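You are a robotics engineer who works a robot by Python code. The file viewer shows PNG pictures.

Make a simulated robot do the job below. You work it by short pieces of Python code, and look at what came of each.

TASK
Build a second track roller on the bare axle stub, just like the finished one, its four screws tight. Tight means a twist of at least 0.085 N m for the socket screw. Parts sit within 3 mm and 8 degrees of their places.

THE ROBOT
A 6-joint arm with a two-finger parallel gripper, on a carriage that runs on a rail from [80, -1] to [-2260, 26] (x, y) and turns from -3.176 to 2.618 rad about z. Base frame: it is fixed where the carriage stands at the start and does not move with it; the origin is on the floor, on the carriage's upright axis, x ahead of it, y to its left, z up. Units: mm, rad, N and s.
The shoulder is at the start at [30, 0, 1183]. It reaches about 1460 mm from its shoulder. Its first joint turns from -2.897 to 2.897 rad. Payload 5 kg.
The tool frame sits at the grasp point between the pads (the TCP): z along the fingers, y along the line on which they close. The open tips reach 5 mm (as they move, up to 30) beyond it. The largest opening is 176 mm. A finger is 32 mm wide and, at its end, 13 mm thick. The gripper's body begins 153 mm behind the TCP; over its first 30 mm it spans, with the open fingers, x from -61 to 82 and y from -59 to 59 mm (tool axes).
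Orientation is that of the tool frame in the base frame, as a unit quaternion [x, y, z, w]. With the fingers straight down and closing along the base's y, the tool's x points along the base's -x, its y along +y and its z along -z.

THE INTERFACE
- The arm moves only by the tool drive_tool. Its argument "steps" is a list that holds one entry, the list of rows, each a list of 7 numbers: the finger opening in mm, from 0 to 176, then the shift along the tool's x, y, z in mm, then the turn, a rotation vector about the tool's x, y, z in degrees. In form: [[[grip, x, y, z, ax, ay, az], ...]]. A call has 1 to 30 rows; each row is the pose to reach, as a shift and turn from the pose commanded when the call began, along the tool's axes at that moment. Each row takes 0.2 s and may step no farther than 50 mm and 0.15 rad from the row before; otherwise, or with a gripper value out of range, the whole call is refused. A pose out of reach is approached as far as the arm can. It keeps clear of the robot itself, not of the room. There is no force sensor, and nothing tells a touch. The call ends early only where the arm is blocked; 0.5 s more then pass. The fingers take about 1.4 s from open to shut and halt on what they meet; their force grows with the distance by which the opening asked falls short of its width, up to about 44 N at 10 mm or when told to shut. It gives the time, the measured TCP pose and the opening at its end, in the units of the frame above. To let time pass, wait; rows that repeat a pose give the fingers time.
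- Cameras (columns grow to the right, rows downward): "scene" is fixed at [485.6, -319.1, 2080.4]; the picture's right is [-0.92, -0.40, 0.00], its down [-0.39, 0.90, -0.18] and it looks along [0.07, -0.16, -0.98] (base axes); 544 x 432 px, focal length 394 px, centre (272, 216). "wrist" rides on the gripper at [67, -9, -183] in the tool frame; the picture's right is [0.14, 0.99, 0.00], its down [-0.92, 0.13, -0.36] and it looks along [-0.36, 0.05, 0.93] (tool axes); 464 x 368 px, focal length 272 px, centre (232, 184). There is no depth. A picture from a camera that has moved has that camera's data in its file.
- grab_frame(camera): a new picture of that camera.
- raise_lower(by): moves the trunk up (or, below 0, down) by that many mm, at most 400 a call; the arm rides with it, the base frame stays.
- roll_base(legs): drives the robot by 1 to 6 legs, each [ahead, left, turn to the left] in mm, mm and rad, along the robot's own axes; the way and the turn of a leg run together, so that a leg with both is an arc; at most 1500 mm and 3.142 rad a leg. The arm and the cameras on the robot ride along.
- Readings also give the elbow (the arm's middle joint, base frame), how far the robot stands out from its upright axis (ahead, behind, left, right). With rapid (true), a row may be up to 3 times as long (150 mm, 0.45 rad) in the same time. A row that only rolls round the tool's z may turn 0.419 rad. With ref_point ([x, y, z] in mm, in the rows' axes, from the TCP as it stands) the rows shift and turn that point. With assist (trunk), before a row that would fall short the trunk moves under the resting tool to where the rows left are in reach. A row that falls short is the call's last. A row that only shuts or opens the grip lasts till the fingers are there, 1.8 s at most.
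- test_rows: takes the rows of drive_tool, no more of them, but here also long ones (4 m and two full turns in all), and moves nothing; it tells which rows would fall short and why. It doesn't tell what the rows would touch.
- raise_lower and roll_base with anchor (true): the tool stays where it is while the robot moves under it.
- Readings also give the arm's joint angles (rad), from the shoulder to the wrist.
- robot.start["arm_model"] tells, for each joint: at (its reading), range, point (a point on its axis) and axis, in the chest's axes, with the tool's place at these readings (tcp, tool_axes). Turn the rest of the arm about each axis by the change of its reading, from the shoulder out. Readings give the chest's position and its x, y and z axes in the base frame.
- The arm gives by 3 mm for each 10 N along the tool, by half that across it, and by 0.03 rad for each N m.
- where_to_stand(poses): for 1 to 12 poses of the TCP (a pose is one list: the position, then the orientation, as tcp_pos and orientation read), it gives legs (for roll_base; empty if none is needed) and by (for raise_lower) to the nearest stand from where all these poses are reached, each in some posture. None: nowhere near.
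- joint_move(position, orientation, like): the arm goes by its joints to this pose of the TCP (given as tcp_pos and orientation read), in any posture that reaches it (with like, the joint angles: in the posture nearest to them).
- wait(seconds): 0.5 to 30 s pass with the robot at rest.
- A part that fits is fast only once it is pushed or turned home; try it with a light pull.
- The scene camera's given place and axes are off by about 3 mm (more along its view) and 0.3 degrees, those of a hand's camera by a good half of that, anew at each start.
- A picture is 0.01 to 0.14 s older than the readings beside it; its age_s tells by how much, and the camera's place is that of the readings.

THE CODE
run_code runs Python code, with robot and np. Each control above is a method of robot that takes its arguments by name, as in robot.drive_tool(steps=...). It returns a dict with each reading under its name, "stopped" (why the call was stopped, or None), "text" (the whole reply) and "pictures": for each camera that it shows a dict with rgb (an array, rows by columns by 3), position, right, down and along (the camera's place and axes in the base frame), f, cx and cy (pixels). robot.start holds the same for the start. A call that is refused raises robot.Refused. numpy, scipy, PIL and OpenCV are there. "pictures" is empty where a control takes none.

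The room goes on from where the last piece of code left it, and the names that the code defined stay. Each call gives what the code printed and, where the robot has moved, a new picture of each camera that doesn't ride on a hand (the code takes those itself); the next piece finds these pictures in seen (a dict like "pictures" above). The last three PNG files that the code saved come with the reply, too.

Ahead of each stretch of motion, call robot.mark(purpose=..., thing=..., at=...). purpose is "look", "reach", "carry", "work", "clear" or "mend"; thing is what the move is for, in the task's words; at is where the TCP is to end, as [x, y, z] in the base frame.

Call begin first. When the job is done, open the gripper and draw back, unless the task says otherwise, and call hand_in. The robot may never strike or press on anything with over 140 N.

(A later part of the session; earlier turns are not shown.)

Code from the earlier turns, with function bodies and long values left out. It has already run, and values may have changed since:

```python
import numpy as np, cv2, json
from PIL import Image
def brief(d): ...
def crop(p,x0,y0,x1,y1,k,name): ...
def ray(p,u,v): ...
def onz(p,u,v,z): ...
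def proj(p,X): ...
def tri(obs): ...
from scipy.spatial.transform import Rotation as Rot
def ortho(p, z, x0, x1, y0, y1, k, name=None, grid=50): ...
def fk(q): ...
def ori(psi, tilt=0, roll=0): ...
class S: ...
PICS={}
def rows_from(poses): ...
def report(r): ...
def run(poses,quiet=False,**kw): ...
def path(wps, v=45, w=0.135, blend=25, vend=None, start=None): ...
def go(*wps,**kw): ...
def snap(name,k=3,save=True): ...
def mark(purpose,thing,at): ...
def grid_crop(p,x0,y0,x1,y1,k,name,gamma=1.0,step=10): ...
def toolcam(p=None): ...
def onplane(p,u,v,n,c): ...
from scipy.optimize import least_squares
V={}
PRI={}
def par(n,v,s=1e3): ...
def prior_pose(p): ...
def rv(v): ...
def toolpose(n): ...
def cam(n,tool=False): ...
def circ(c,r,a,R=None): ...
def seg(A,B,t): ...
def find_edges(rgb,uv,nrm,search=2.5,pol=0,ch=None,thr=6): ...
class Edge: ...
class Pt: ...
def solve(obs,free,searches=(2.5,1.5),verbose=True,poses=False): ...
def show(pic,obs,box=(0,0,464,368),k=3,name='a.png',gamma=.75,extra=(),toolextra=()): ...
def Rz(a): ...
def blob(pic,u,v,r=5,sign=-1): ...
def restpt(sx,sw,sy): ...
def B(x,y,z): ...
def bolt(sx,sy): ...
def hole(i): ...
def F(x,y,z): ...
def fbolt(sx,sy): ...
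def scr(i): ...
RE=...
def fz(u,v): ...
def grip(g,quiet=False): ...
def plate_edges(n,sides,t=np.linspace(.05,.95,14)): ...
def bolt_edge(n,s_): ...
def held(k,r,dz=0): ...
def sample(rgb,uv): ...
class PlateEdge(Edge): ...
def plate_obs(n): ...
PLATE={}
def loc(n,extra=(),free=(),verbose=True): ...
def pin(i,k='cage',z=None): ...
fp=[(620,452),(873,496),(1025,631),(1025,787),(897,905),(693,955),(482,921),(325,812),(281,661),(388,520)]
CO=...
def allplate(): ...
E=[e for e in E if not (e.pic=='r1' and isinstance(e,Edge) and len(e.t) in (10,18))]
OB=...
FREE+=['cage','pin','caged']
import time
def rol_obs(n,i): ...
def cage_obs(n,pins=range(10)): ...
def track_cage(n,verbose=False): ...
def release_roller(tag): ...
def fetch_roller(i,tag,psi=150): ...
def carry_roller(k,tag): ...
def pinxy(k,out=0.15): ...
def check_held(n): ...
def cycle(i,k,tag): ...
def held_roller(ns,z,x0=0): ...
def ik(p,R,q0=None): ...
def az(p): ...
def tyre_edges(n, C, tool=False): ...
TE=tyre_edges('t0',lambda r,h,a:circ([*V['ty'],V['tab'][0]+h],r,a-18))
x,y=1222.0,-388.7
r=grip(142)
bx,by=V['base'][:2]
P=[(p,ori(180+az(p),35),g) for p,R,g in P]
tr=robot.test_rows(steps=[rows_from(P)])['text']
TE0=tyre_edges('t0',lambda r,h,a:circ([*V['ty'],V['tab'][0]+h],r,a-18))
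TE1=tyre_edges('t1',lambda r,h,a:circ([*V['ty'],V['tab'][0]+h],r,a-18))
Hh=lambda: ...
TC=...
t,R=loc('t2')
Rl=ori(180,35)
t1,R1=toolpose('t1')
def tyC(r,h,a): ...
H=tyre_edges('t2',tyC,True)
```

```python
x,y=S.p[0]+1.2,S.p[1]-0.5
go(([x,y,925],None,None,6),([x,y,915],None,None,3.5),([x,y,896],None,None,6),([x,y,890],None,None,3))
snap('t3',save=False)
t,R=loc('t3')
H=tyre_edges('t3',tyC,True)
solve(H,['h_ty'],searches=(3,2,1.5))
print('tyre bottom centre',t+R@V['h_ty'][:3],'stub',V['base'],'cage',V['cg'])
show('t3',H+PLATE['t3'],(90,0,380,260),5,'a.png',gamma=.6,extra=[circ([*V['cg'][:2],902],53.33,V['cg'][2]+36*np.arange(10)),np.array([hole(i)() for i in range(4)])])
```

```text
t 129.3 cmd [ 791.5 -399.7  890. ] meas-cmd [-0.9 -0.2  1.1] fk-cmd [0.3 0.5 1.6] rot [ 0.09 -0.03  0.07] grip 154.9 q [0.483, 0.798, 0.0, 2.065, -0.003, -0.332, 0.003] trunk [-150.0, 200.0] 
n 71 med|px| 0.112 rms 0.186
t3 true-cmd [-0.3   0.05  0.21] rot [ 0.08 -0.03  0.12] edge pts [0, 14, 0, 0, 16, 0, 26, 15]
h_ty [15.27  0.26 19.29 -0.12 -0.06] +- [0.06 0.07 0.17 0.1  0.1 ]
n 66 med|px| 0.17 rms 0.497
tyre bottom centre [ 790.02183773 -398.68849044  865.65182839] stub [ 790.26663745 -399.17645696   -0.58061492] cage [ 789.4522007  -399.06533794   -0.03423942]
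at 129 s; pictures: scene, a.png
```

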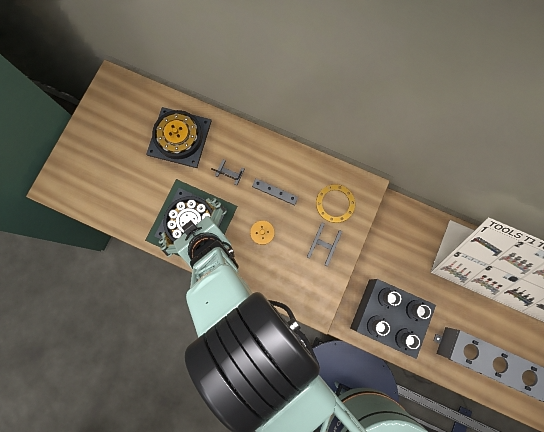

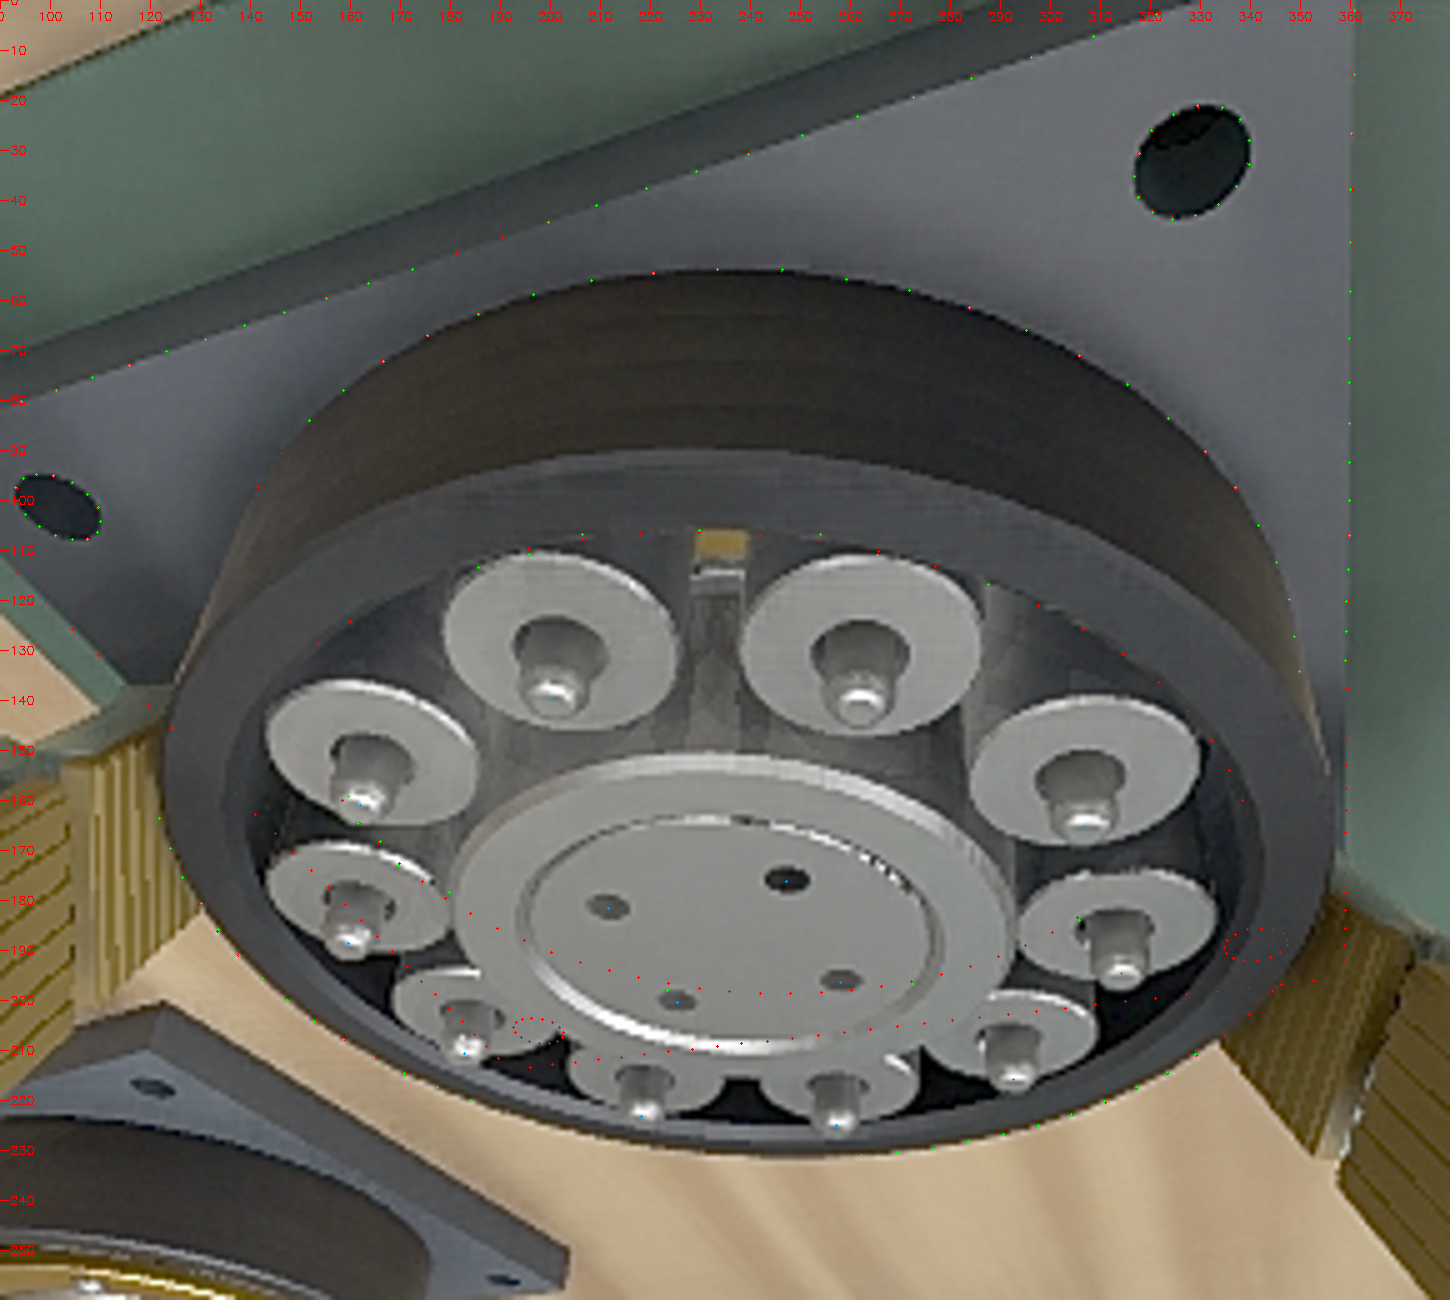

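```python
cs=cam('s0');cw=cam('w0')
hs=[(877,402),(944,401),(1003,441),(1033,508),(1016,576),(958,620),(886,624),(825,581),(800,513),(817,447)]
P=np.array([onz(cs,205+u/7,130+v/7,853) for u,v in hs]);cc=P.mean(0);print(cc,np.degrees(np.arctan2(*(P-cc)[:,1::-1].T))%36)
hw=[(643,711),(694,711),(734,737),(747,777),(731,815),(693,837),(645,836),(606,814),(590,775),(603,737)]
P=np.array([onz(cw,u/3,v/3,853) for u,v in hw]);cc=P.mean(0);an=np.degrees(np.arctan2(*(P-cc)[:,1::-1].T))%36;print(cc,an,np.hypot(*(P-cc)[:,:2].T))
par('rg',[cc[0],cc[1],np.median(an)]);par('rgd',[853,63.4,43,4.5])
grid_crop(PICS['w0'],185,222,265,292,14,'a.png',.8)
grid_crop(PICS['t2'],70,205,190,265,12,'b.png',.7)
```

```text
[ 395.82600431 -640.592897    853.        ] [23.17964379 25.76699627 26.04265894 24.81777674 25.27684793 24.62078467 25.32860673 24.98663451 24.46109997 25.47744307]
[ 396.11801786 -640.72657819  853.        ] [25.38549152 25.28376481 25.40966862 25.21194903 24.8974789  25.72549589 25.07673778 25.65991409 24.93867188 26.065494  ] [53.81624201 54.18913811 53.90040832 53.23771121 53.65697647 53.83151375 53.261589   53.95585849 53.34922957 53.35817107]
at 129 s; pictures: a.png, b.png
```

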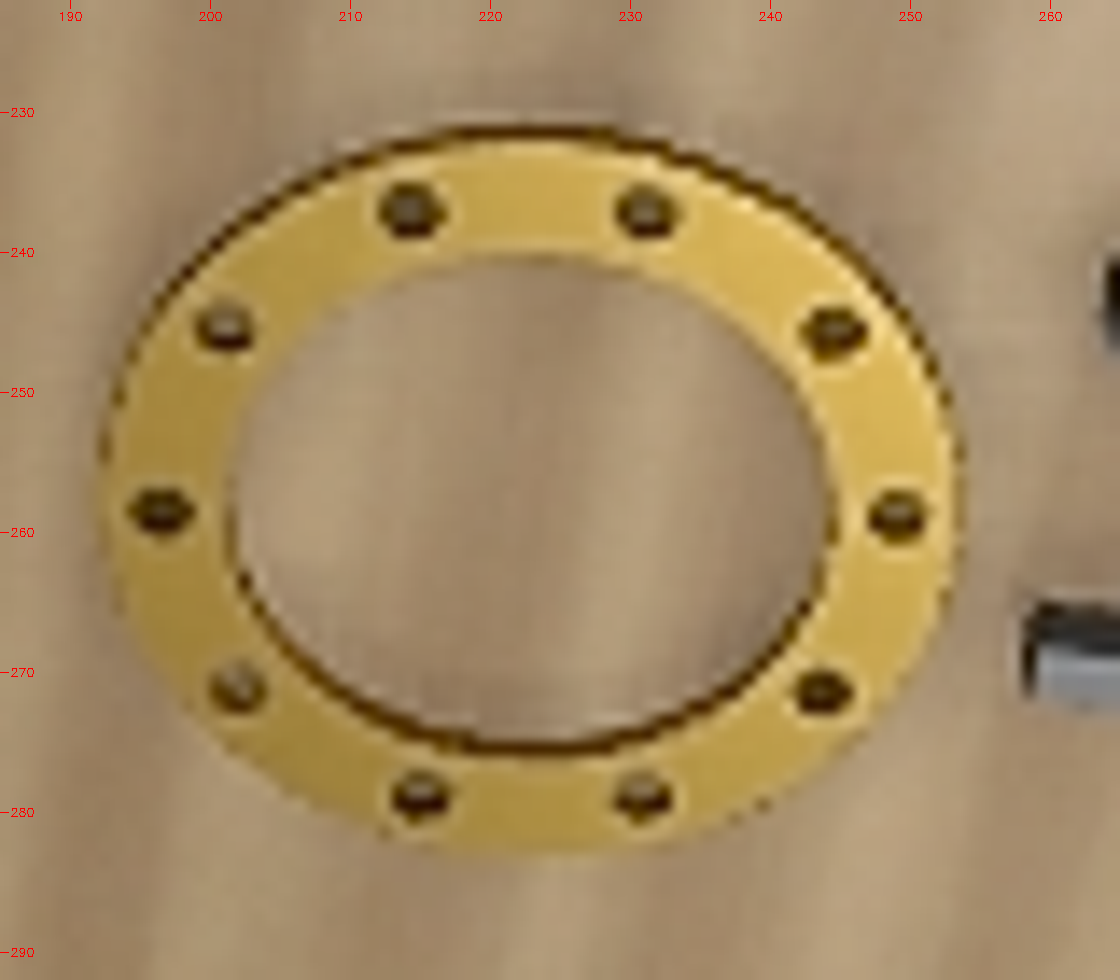

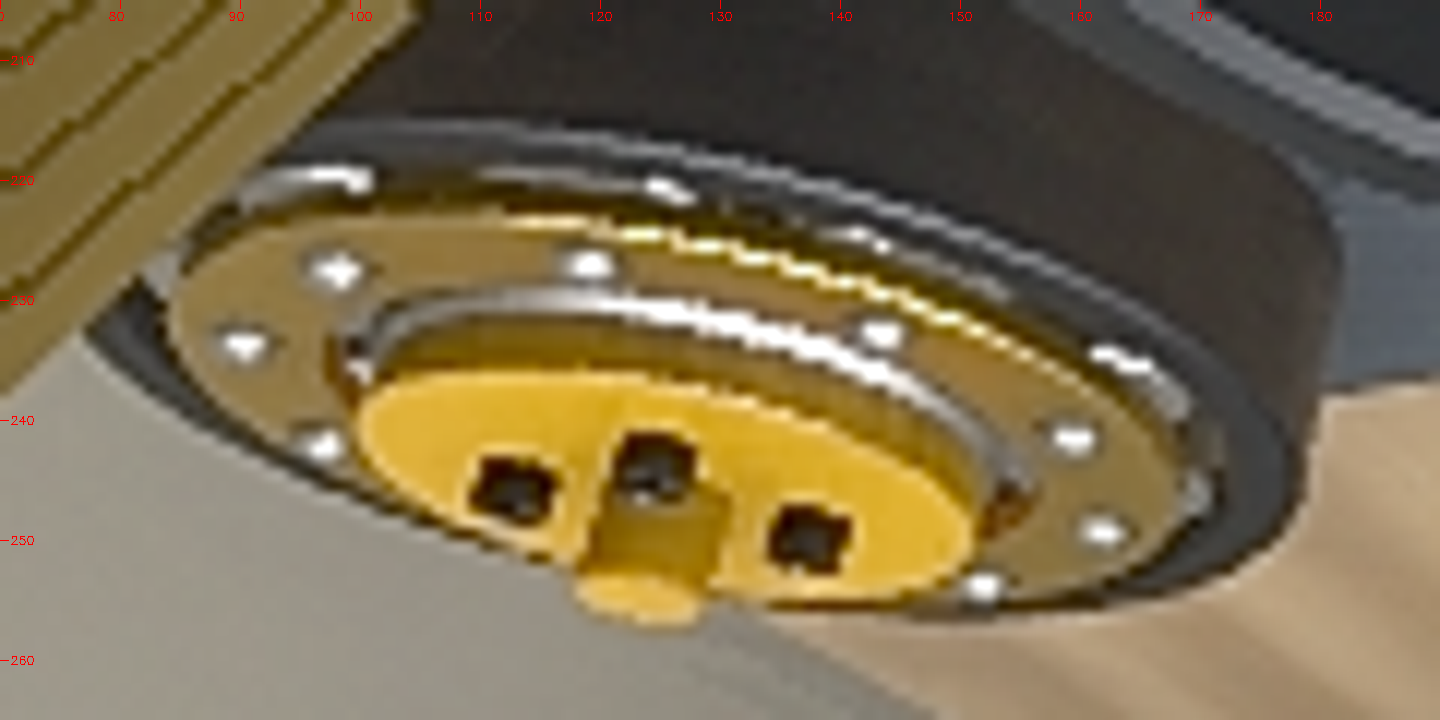

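```python
def solve(obs,free,searches=(2.5,1.5),verbose=True,poses=False):
    for o in obs: cam(o.pic)
    free=list(dict.fromkeys(free))
    if poses: free+=sorted({'d_'+o.pic for o in obs if 'd_'+o.pic in V and not o.tool}-set(free))
    idx=np.cumsum([0]+[len(V[k]) for k in free]);G={}
    for o in obs: G.setdefault(o.pic,[]).append(o)
    def setx(x):
        for i,k in enumerate(free): V[k]=x[idx[i]:idx[i+1]].copy()
    def blk(n):
        cs={};out=[]
        for o in G[n]:
            if o.tool not in cs: cs[o.tool]=cam(n,o.tool)
            out.append(o.res(cs[o.tool]))
        e=np.concatenate(out);return np.sign(e)*np.sqrt(2*np.log1p(e*e/2))
    def f(x):
        setx(x);return np.concatenate([blk(n) for n in G]+[(V[k]-PRI[k][0])/PRI[k][1] for k in free])
    def jac(x):
        setx(x);b0={n:blk(n) for n in G};off=dict(zip(G,np.cumsum([0]+[len(b0[n]) for n in G])));m=sum(len(b) for b in b0.values())
        J=np.zeros((m+len(x),len(x)))
        for i,k in enumerate(free):
            for j in range(len(V[k])):
                V[k][j]+=1e-4
                for n in ([k[2:]] if k.startswith('d_') else G):
                    if n in G: J[off[n]:off[n]+len(b0[n]),idx[i]+j]=(blk(n)-b0[n])/1e-4
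                V[k][j]-=1e-4;J[m+idx[i]+j,idx[i]+j]=1/PRI[k][1][j]
        return J
    for se in searches:
        if se:
            for o in obs:o.measure(se)
        r=least_squares(f,np.concatenate([V[k] for k in free]),jac=jac,max_nfev=25,x_scale='jac',ftol=1e-5);f(r.x)
    sd=np.sqrt(np.diag(np.linalg.pinv(r.jac.T@r.jac)))
    if verbose:
        for i,k in enumerate(free):
            if verbose>1 or not k.startswith('d_'): print(k,V[k].round(2),'+-',sd[idx[i]:idx[i+1]].round(2))
        e=np.concatenate([o.res(cam(o.pic,o.tool))*o.sig for o in obs]);print('n',len(e),'med|px|',np.median(np.abs(e)).round(3),'rms',np.sqrt((e**2).mean()).round(3))
    return r
mark('clear','tyre (outer ring) of the track roller',S.p+[0,0,40])
run([(S.p+[0,0,.7],S.R,160),(S.p+[0,0,1.5],S.R,170),(S.p+[0,0,2],S.R,174)],quiet=True)
snap('t4',save=False)
x,y=V['rg'][:2];p=S.p.copy()
mark('reach','top ring of the cage',[x,y,869.3])
wps=[(p+[0,0,38],S.R,174,20),([720,-440,950],ori(180+az([720,-440]),21),165,45),([540,-560,945],ori(180+az([540,-560]),4),150,45),([x+10,y+7,912],ori(108),140,45),([x,y,902],ori(106),138,14),([x,y,889],ori(106),138,9)]
P=path(wps)
def inplane(p,R):
    tl=np.degrees(np.arccos(np.clip(-R[2,2],-1,1)));R0=ori(180+az(p),tl);ro=Rot.from_matrix(R0.T@R).as_rotvec()[2]
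    return R0@Rot.from_rotvec([0,0,ro]).as_matrix()
P=[(p,inplane(p,R),g) for p,R,g in P]
tr=robot.test_rows(steps=[rows_from(P)])['text'];print(len(P),tr)
assert 'every row' in tr
run(P);snap('g0')
```

```text
16 every row is in reach
t 134.5 cmd [ 396.1 -640.7  889. ] meas-cmd [-0.9 -0.7  0.3] fk-cmd [ 0.2 -1.7  1.1] rot [ 0.11 -0.23  0.26] grip 138.5 q [1.054, 0.766, 0.0, 1.897, 0.007, 0.478, 0.227] trunk [-150.0, 200.0]
at 134 s; pictures: scene, g0.png
```

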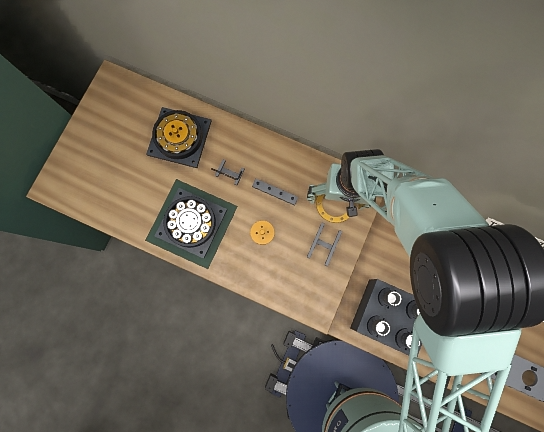

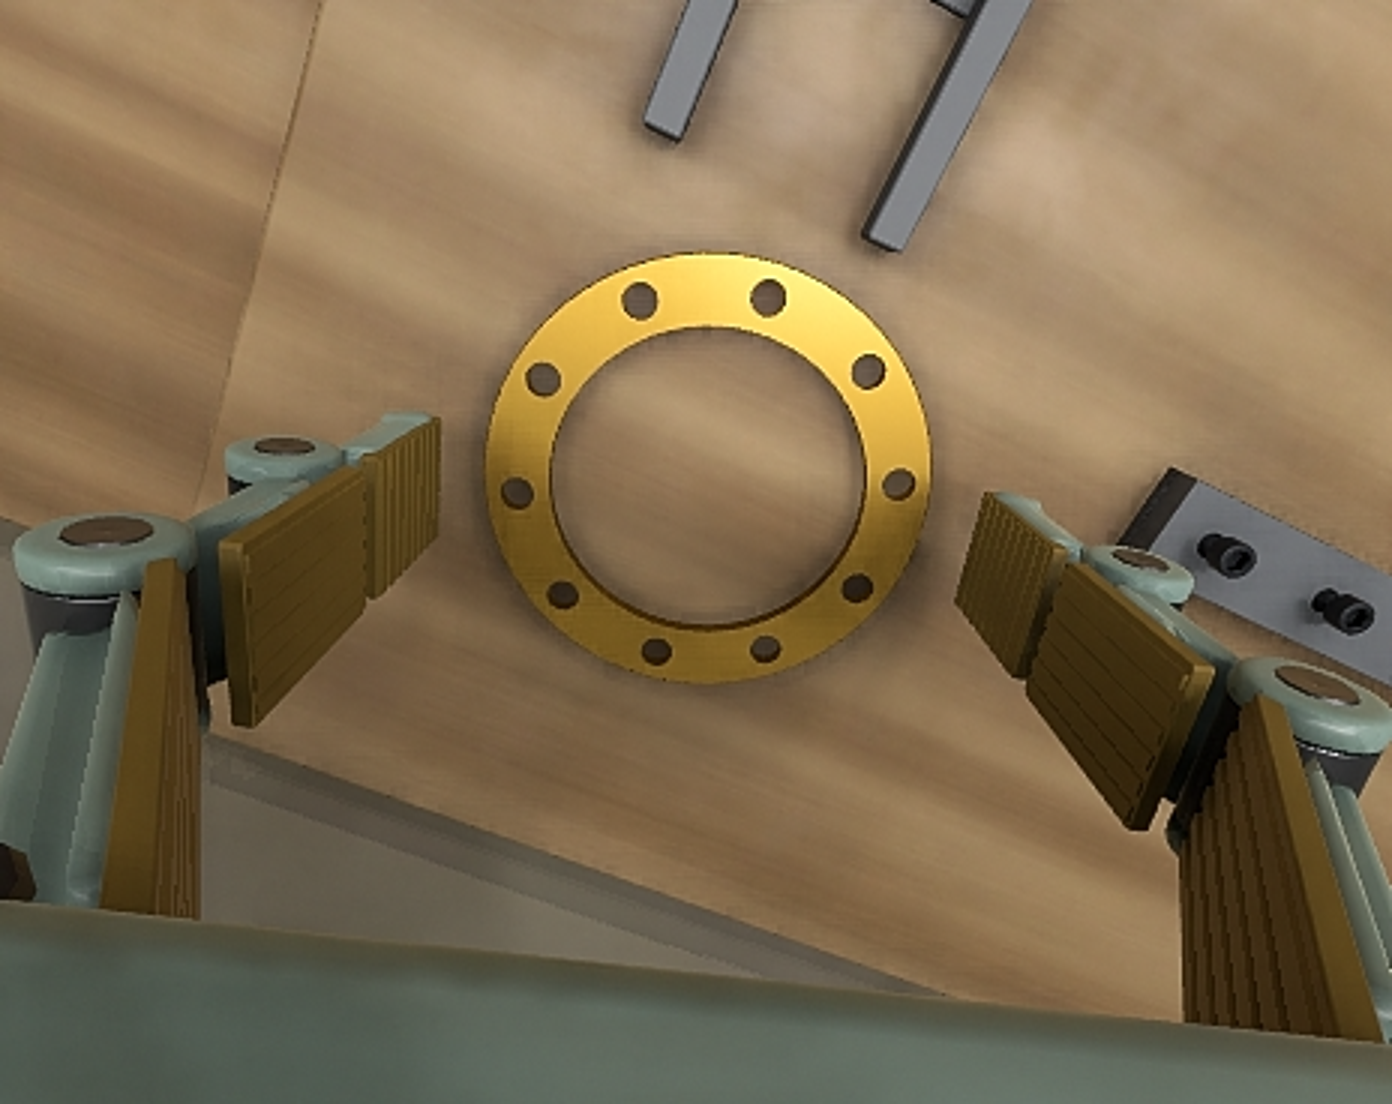

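```python
t0=time.time()
PLATE['t4']=plate_obs('t4')
for n in PLATE:
    PRI['d_'+n]=(np.zeros(6),np.array([.5,.5,.5,.1,.1,.1]))
solve(OB+E+RE+CO+allplate(),FREE,searches=(2,),poses=True,verbose=1);print(time.time()-t0)
def ring_obs(n,C,tool=False,sg=1):
    out=[Edge(n,lambda a:C([0,0,0],V['rgd'][1],a),np.arange(0,360,5),pol=sg,ch=[1,.5,-1.5],tool=tool,thr=10),Edge(n,lambda a:C([0,0,0],V['rgd'][2],a),np.arange(0,360,6),pol=-sg,ch=[1,.5,-1.5],tool=tool,thr=10)]
    for i in range(10): out.append(Edge(n,(lambda a,i=i:C(circ([0,0,0],V['pin'][1],36*i),V['rgd'][3],a)),np.arange(0,360,30),pol=-sg,ch=[1,.7,-.7],tool=tool,thr=10))
    return out
def rgC(c,r,a): return np.array([*V['rg'][:2],V['rgd'][0]])+circ(c,r,a)@Rz(V['rg'][2]).T
RG=ring_obs('g0',rgC)
solve(RG,['rg','rgd'],searches=(3,1.5))
print(toolpose('g0')[0]-S.p)
show('g0',RG,(150,75,325,240),8,'a.png')
```

```text
he [-0.43 -2.96  0.71  0.05  0.01 -0.04] +- [0.19 0.2  0.47 0.03 0.03 0.05]
sc [-1.83 -0.12  3.87  0.22  0.3  -0.11] +- [2.6  2.62 2.59 0.12 0.13 0.1 ]
rest [ 748.15 -598.32  859.76   -0.56] +- [0.28 0.23 0.67 0.15]
restd [34.14  4.74 29.82] +- [0.13 0.11 0.13]
base [ 790.22 -398.87   -0.61] +- [0.16 0.16 0.05]
plate [865.93  84.98  70.66] +- [0.46 0.07 0.06]
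stub [900.46  27.64  17.93  45.  ] +- [   0.48    0.1     0.1  1000.  ]
fin [ 949.44 -640.02    8.9   862.98] +- [0.35 0.32 0.12 0.56]
scr [ 647.54 -597.04  873.99   -0.39   39.81] +- [0.35 0.36 1.1  0.25 0.17]
padw [15.86] +- [0.22]
tip_w0 [4.18] +- [0.69]
tip_w1 [13.45] +- [1.07]
tip_w2 [19.17] +- [1.14]
tip_w3 [24.64] +- [1.27]
tab [849.71] +- [0.71]
tabm [852.72] +- [0.79]
sh [870.23  40.92] +- [0.51 0.16]
race [ 699.69 -700.4   879.3    38.13   28.5 ] +- [   0.31    0.34    0.89    0.14 1000.  ]
boltr [5.29] +- [0.01]
shc [0.06] +- [0.19]
cage [ 998.15 -376.67   -4.96] +- [0.28 0.26 0.14]
pin [885.67  53.34] +- [0.57 0.14]
caged [853.72  63.45  43.08] +- [0.52 0.1  0.08]
n 4620 med|px| 0.076 rms 0.186
26.265417337417603
rg [ 395.44 -639.97   25.51] +- [0.04 0.06 0.05]
rgd [854.53  61.95  44.2    4.61] +- [0.19 0.07 0.06 0.03]
n 252 med|px| 0.09 rms 0.177
[-0.33266748 -0.90196678  0.17665632]
at 134 s; pictures: a.png
```

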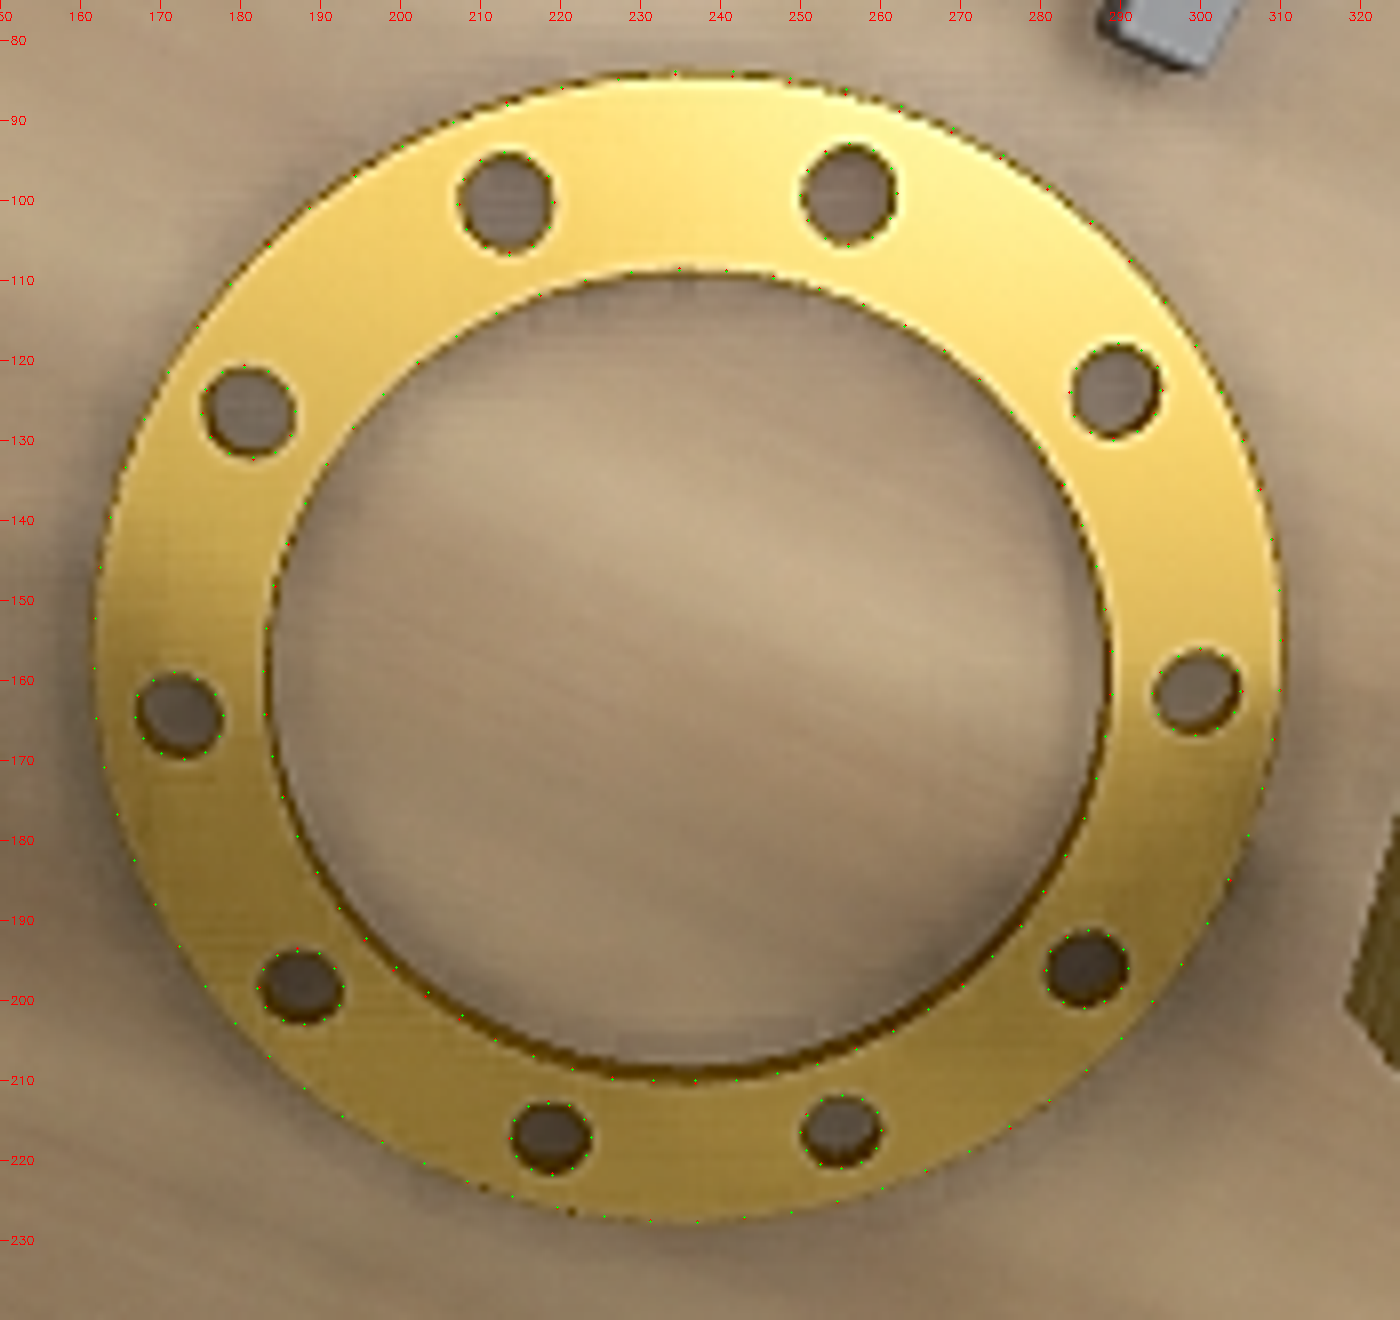

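```python
V['cg'][:2]+=[-0.05,0.3];V['cgz']+=1.0
x,y=395.6,-639.7
go(([x,y,878],None,135,7),([x,y,870.6],None,134,4))
r=grip(114);snap('g1',save=False)
RG=ring_obs('g1',rgC);solve(RG,['rg','d_g1'],searches=(3,1.5),verbose=2)
t,R=toolpose('g1');print(t-S.p,R.T@(np.array([*V['rg'][:2],V['rgd'][0]])-t))
show('g1',RG,(120,75,350,260),6,'a.png')
```

```text
t 135.9 cmd [ 395.6 -639.7  870.6] meas-cmd [ 0.2 -0.4  0.8] fk-cmd [ 0.5  0.7 -0.7] rot [ 0.18 -0.14 -0.15] grip 135.0 q [1.052, 0.791, 0.0, 1.904, 0.007, 0.449, 0.237] trunk [-150.0, 200.0] 
t 136.6 cmd [ 395.6 -639.7  870.6] meas-cmd [-0.2 -0.3  1.4] fk-cmd [-0.   0.1  0.8] rot [ 0.    0.   -0.15] grip 123.7 q [1.052, 0.789, 0.0, 1.904, 0.002, 0.45, 0.241] trunk [-150.0, 200.0] 
rg [ 395.56 -639.63   25.54] +- [0.5  0.5  0.11]
d_g1 [ 0.    0.    0.28 -0.01 -0.03  0.  ] +- [0.5  0.5  0.1  0.08 0.08 0.1 ]
n 248 med|px| 0.107 rms 0.232
[-0.21816121  0.00928283  1.02085019] [ 0.0185694   0.1783679  17.08872983]
at 137 s; pictures: scene, a.png
```

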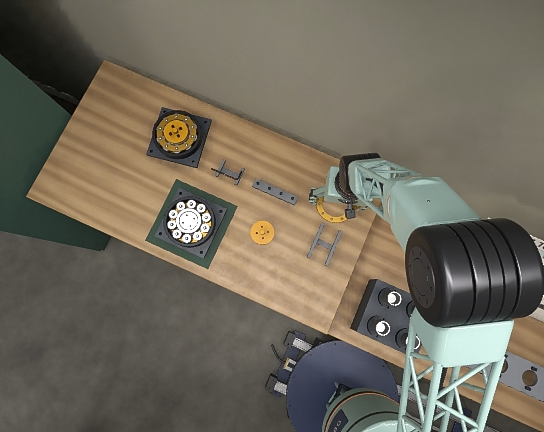

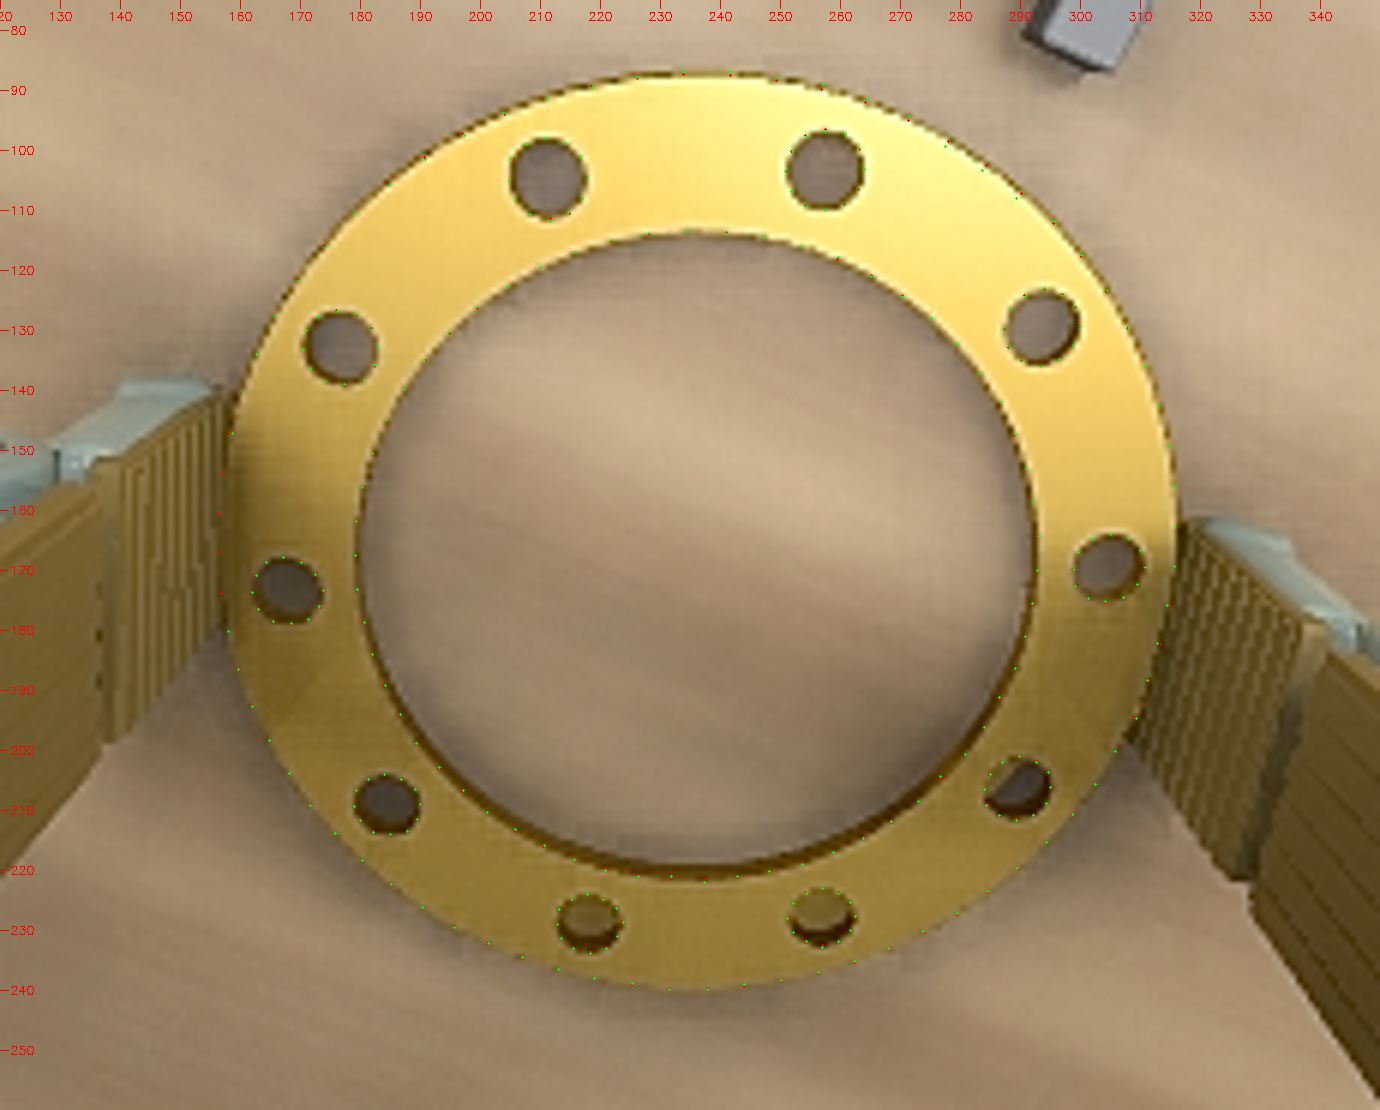

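```python
cx,cy=V['cg'][:2];psi=106+36-25.54+V['cg'][2];p=S.p.copy()
mark('carry','top ring of the cage',[cx,cy,919])
go((p+[0,0,14],None,None,8),(p+[30,20,66],None,None,32),([cx-14,cy-8,950],ori(psi),None,42),([cx,cy,945],None,None,12),([cx,cy,931],None,None,7))
snap('g2',save=False)
t,R=loc('g2')
par('h_rg',[0,0.2,17.1,0,0,106-25.54],[3,3,3,3,3,3])
FL=np.diag([1,-1,-1.])
def hrgC(c,r,a): return V['h_rg'][:3]+(circ(c,r,a)@Rz(-V['h_rg'][5]).T@FL)@rv([V['h_rg'][3],V['h_rg'][4],0]).T
H=ring_obs('g2',hrgC,True)
solve(H,['h_rg'],searches=(3,1.5))
hp=t+hrgC([0,0,-4.6],V['pin'][1],36*np.arange(10))@R.T;cc=hp.mean(0);print('ring bottom',cc,'z range',np.ptp(hp[:,2]),'angle',(np.degrees(np.arctan2(*(hp-cc)[0,1::-1]))+18)%36-18,'cage',V['cg'])
show('g2',H+PLATE['g2'],(120,60,350,260),6,'a.png',extra=[circ([*V['cg'][:2],903.3],53.33,V['cg'][2]+36*np.arange(10))])
```

```text
t 140.8 cmd [ 789.4 -398.8  931. ] meas-cmd [ 0.4  0.3 -1. ] fk-cmd [-0.1  0.1 -0.1] rot [-0.18 -0.29  0.07] grip 123.7 q [0.483, 0.833, 0.0, 1.585, -0.002, 0.719, 0.627] trunk [-150.0, 200.0] 
n 101 med|px| 0.048 rms 0.098
g2 true-cmd [ 0.09 -0.   -0.47] rot [-0.14 -0.18  0.13] edge pts [5, 0, 11, 9, 30, 15, 17, 14]
h_rg [ 0.05  0.19 17.02  0.05 -0.14 80.35] +- [0.04 0.04 0.13 0.16 0.16 0.05]
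n 240 med|px| 0.119 rms 0.26
ring bottom [ 789.7041027  -398.70479407  908.90193682] z range 0.6327890151986821 angle 0.2061490204995664 cage [ 789.4022007  -398.76533794   -0.03423942]
at 141 s; pictures: scene, a.png
```

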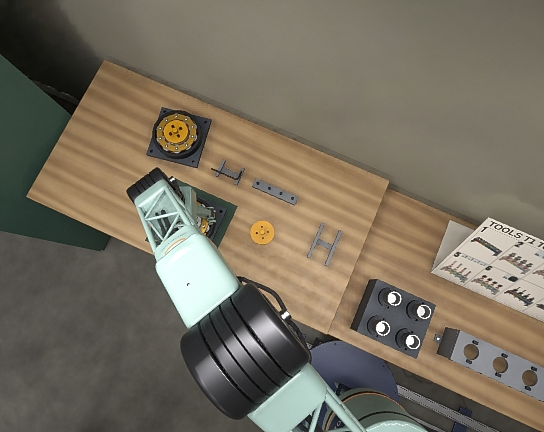

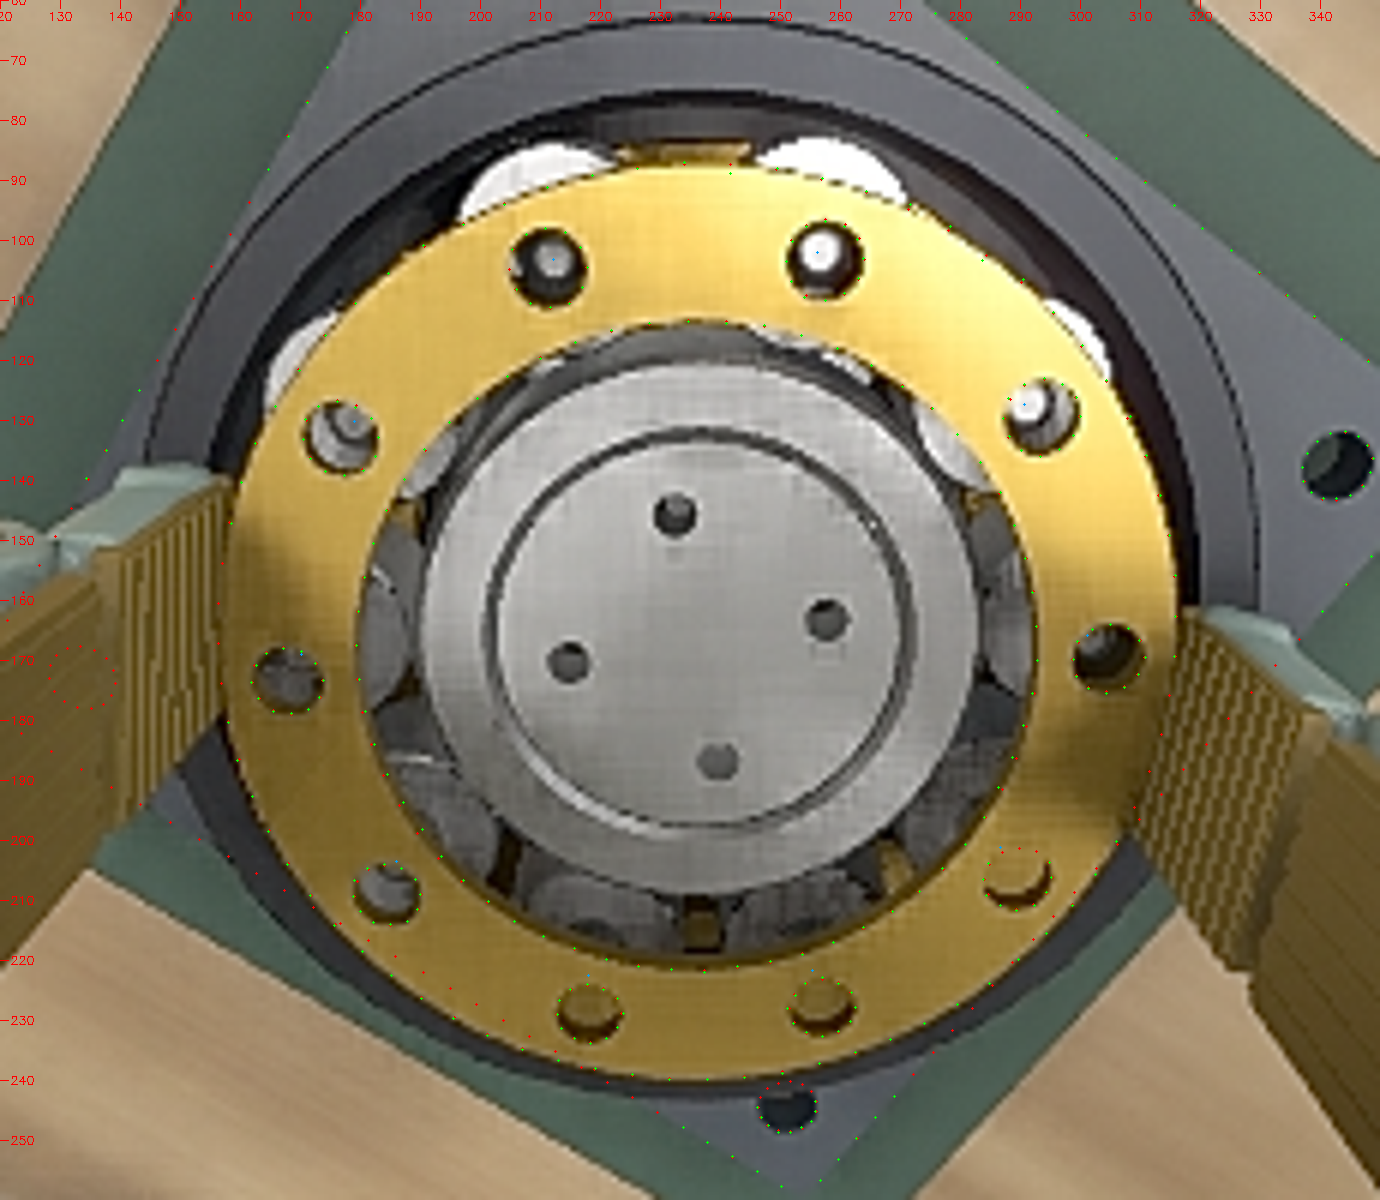

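```python
x,y=S.p[0]-.3,S.p[1]-.1
go(([x,y,926],None,None,3),([x,y,917.8],None,None,2.2))
snap('g3',save=False)
t,R=loc('g3')
H=ring_obs('g3',hrgC,True)
solve(H,['h_rg'],searches=(3,1.5))
hp=t+hrgC([0,0,0],V['pin'][1],36*np.arange(10))@R.T;cc=hp.mean(0);print('ring top',cc,'z range',np.ptp(hp[:,2]),'angle',(np.degrees(np.arctan2(*(hp-cc)[0,1::-1]))+18)%36-18,'cage',V['cg'])
show('g3',[],(120,60,350,260),6,'a.png',extra=[circ([*V['cg'][:2],903.3],53.33,V['cg'][2]+36*np.arange(10))])
```

```text
t 142.2 cmd [ 789.1 -398.9  917.8] meas-cmd [-0.9  0.6  3.6] fk-cmd [-0.9  0.5  2.1] rot [-0.16 -0.04  0.07] grip 123.7 q [0.483, 0.845, 0.0, 1.587, -0.003, 0.709, 0.627] trunk [-150.0, 200.0] 
n 100 med|px| 0.061 rms 0.1
g3 true-cmd [0.03 0.05 2.58] rot [-0.16 -0.1   0.1 ] edge pts [5, 0, 11, 9, 29, 15, 16, 15]
h_rg [ 0.06  0.22 17.    0.03 -0.12 80.38] +- [0.04 0.04 0.13 0.16 0.15 0.05]
n 244 med|px| 0.106 rms 0.204
ring top [ 789.33017469 -398.70697267  903.37560167] z range 0.5795699636428253 angle 0.14735506986100688 cage [ 789.4022007  -398.76533794   -0.03423942]
at 142 s; pictures: scene, a.png
```

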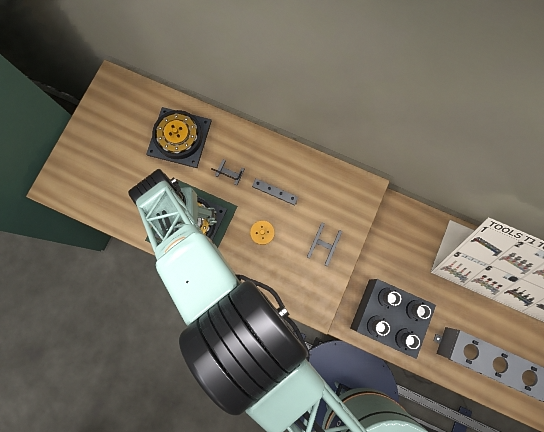

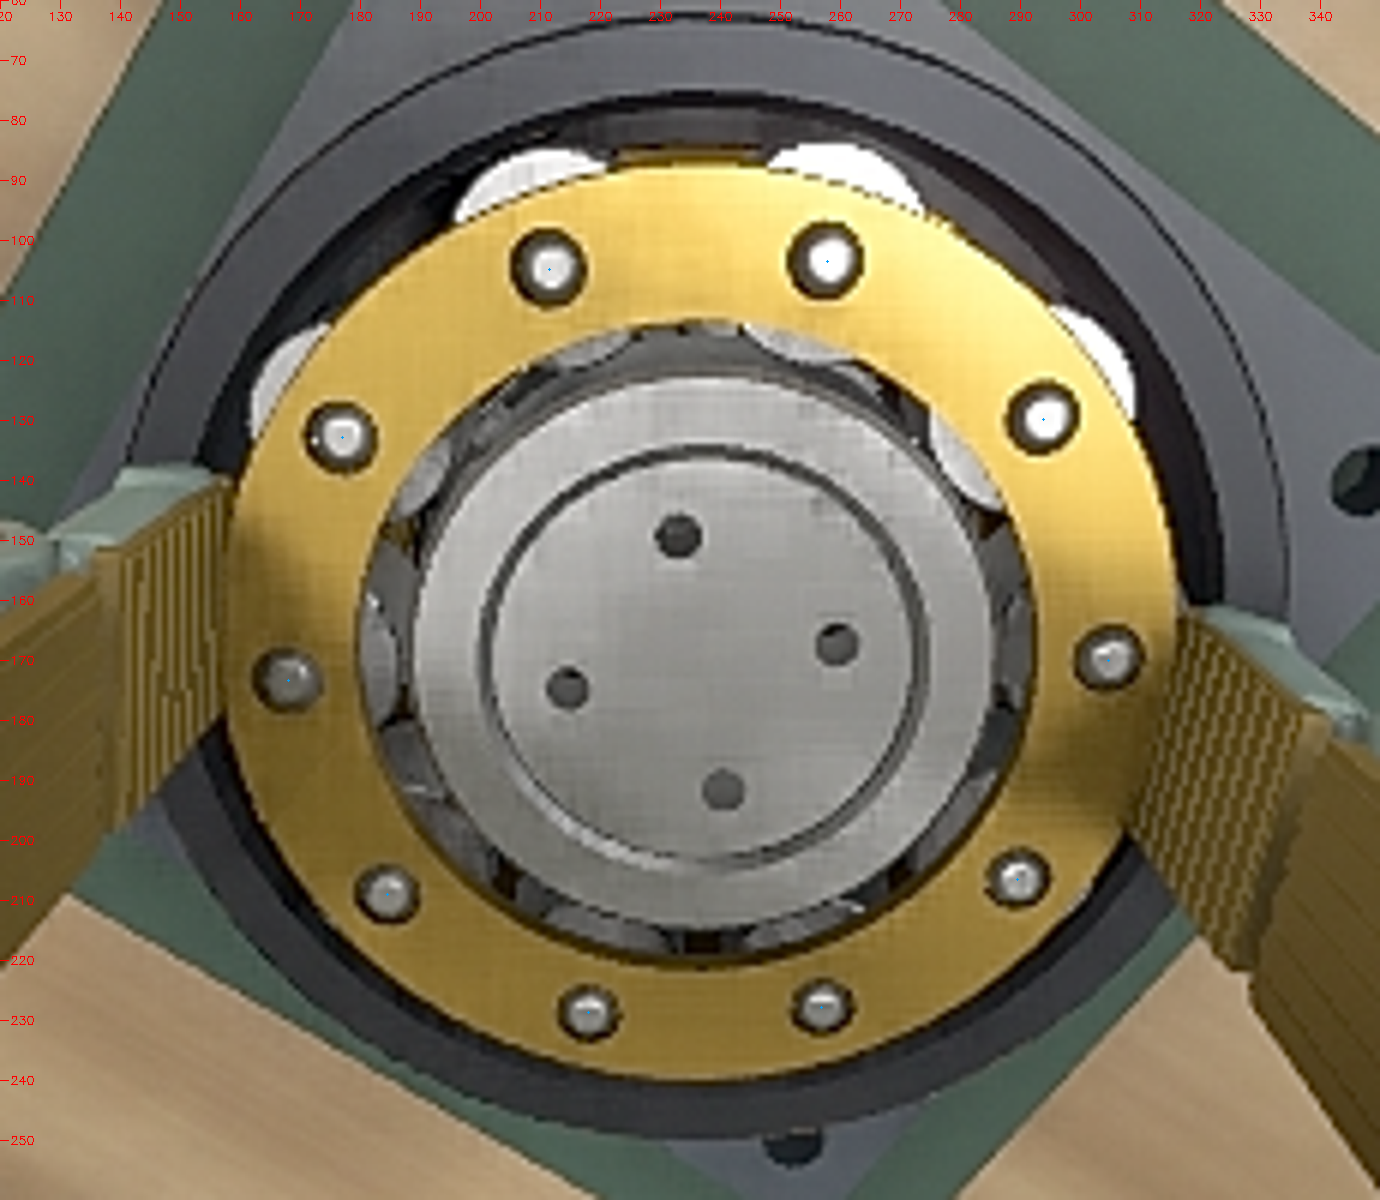

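```python
par('f_ring',[898.5,62,44.2],[100,.05,.05]);par('f_pin',[899]);par('f_c',[0,0],1.5);par('f_cap',[906,37.7]);par('f_tyre',[894,77.5])
def Fc(z): return F(V['f_c'][0],V['f_c'][1],z)
FO=[]
for n,rng in {'w2':(0,360),'k2':(60,200),'r1':(110,200),'t2':(0,360),'t3':(0,0)}.items():
    if rng[1]==0: continue
    FO+=[Edge(n,lambda a:circ(Fc(V['f_ring'][0]),V['f_ring'][1],a),np.arange(*rng,6),ch=[1,.5,-1],pol=1,thr=5)]
    if n!='t2':
        FO+=[Edge(n,lambda a:circ(Fc(V['f_ring'][0]),V['f_ring'][2],a),np.arange(*rng,8),ch=[1,.5,-1],pol=-1,thr=5)]
    if n in('w2','t2'): FO+=[Edge(n,lambda a:circ(Fc(V['f_cap'][0]),V['f_cap'][1],a),np.arange(0,360,8),ch=[1,0,-.5],pol=1)]
for u,v in fp:
    X=onz(cam('w2'),165+u/9,170+v/9,899);i=round((np.degrees(np.arctan2(*(X[:2]-V['fin'][:2])[::-1]))-V['fin'][2])/36)
    FO.append(Pt('w2',(lambda i=i:circ(Fc(V['f_pin'][0]),V['pin'][1],V['fin'][2]+36*i)),(165+u/9,170+v/9),sig=.6))
solve(FO,['f_ring','f_pin','f_c','f_cap'],searches=(2.5,1.5))
print('plate top',V['fin'][3])
a=show('w2',FO,(180,200,295,290),7,None,gamma=.6);b=show('k2',FO,(5,230,120,320),7,None,gamma=.6);Image.fromarray(np.hstack([a,b])).save('a.png')
par('n_ty',[790,-398.5,896,77.3]);
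NO=[Edge(n,lambda a:circ(V['n_ty'][:3],V['n_ty'][3],a),np.arange(*rng,5),thr=3) for n,rng in (('t3',(110,200)),('g2',(50,180)),('g3',(50,180)),('t4',(110,200)))]
solve(NO,['n_ty'],searches=(2.5,1.5))
```

```text
f_ring [898.38  62.18  44.15] +- [0.1  0.04 0.04]
f_pin [899.45] +- [0.32]
f_c [-0.45  0.33] +- [0.1  0.07]
f_cap [906.42  37.9 ] +- [0.1  0.09]
n 299 med|px| 0.215 rms 0.349
plate top 862.9774022802203
n_ty [ 789.44 -398.05  896.81   77.89] +- [0.11 0.12 0.1  0.12]
n 82 med|px| 0.085 rms 0.311
at 142 s; pictures: a.png
```

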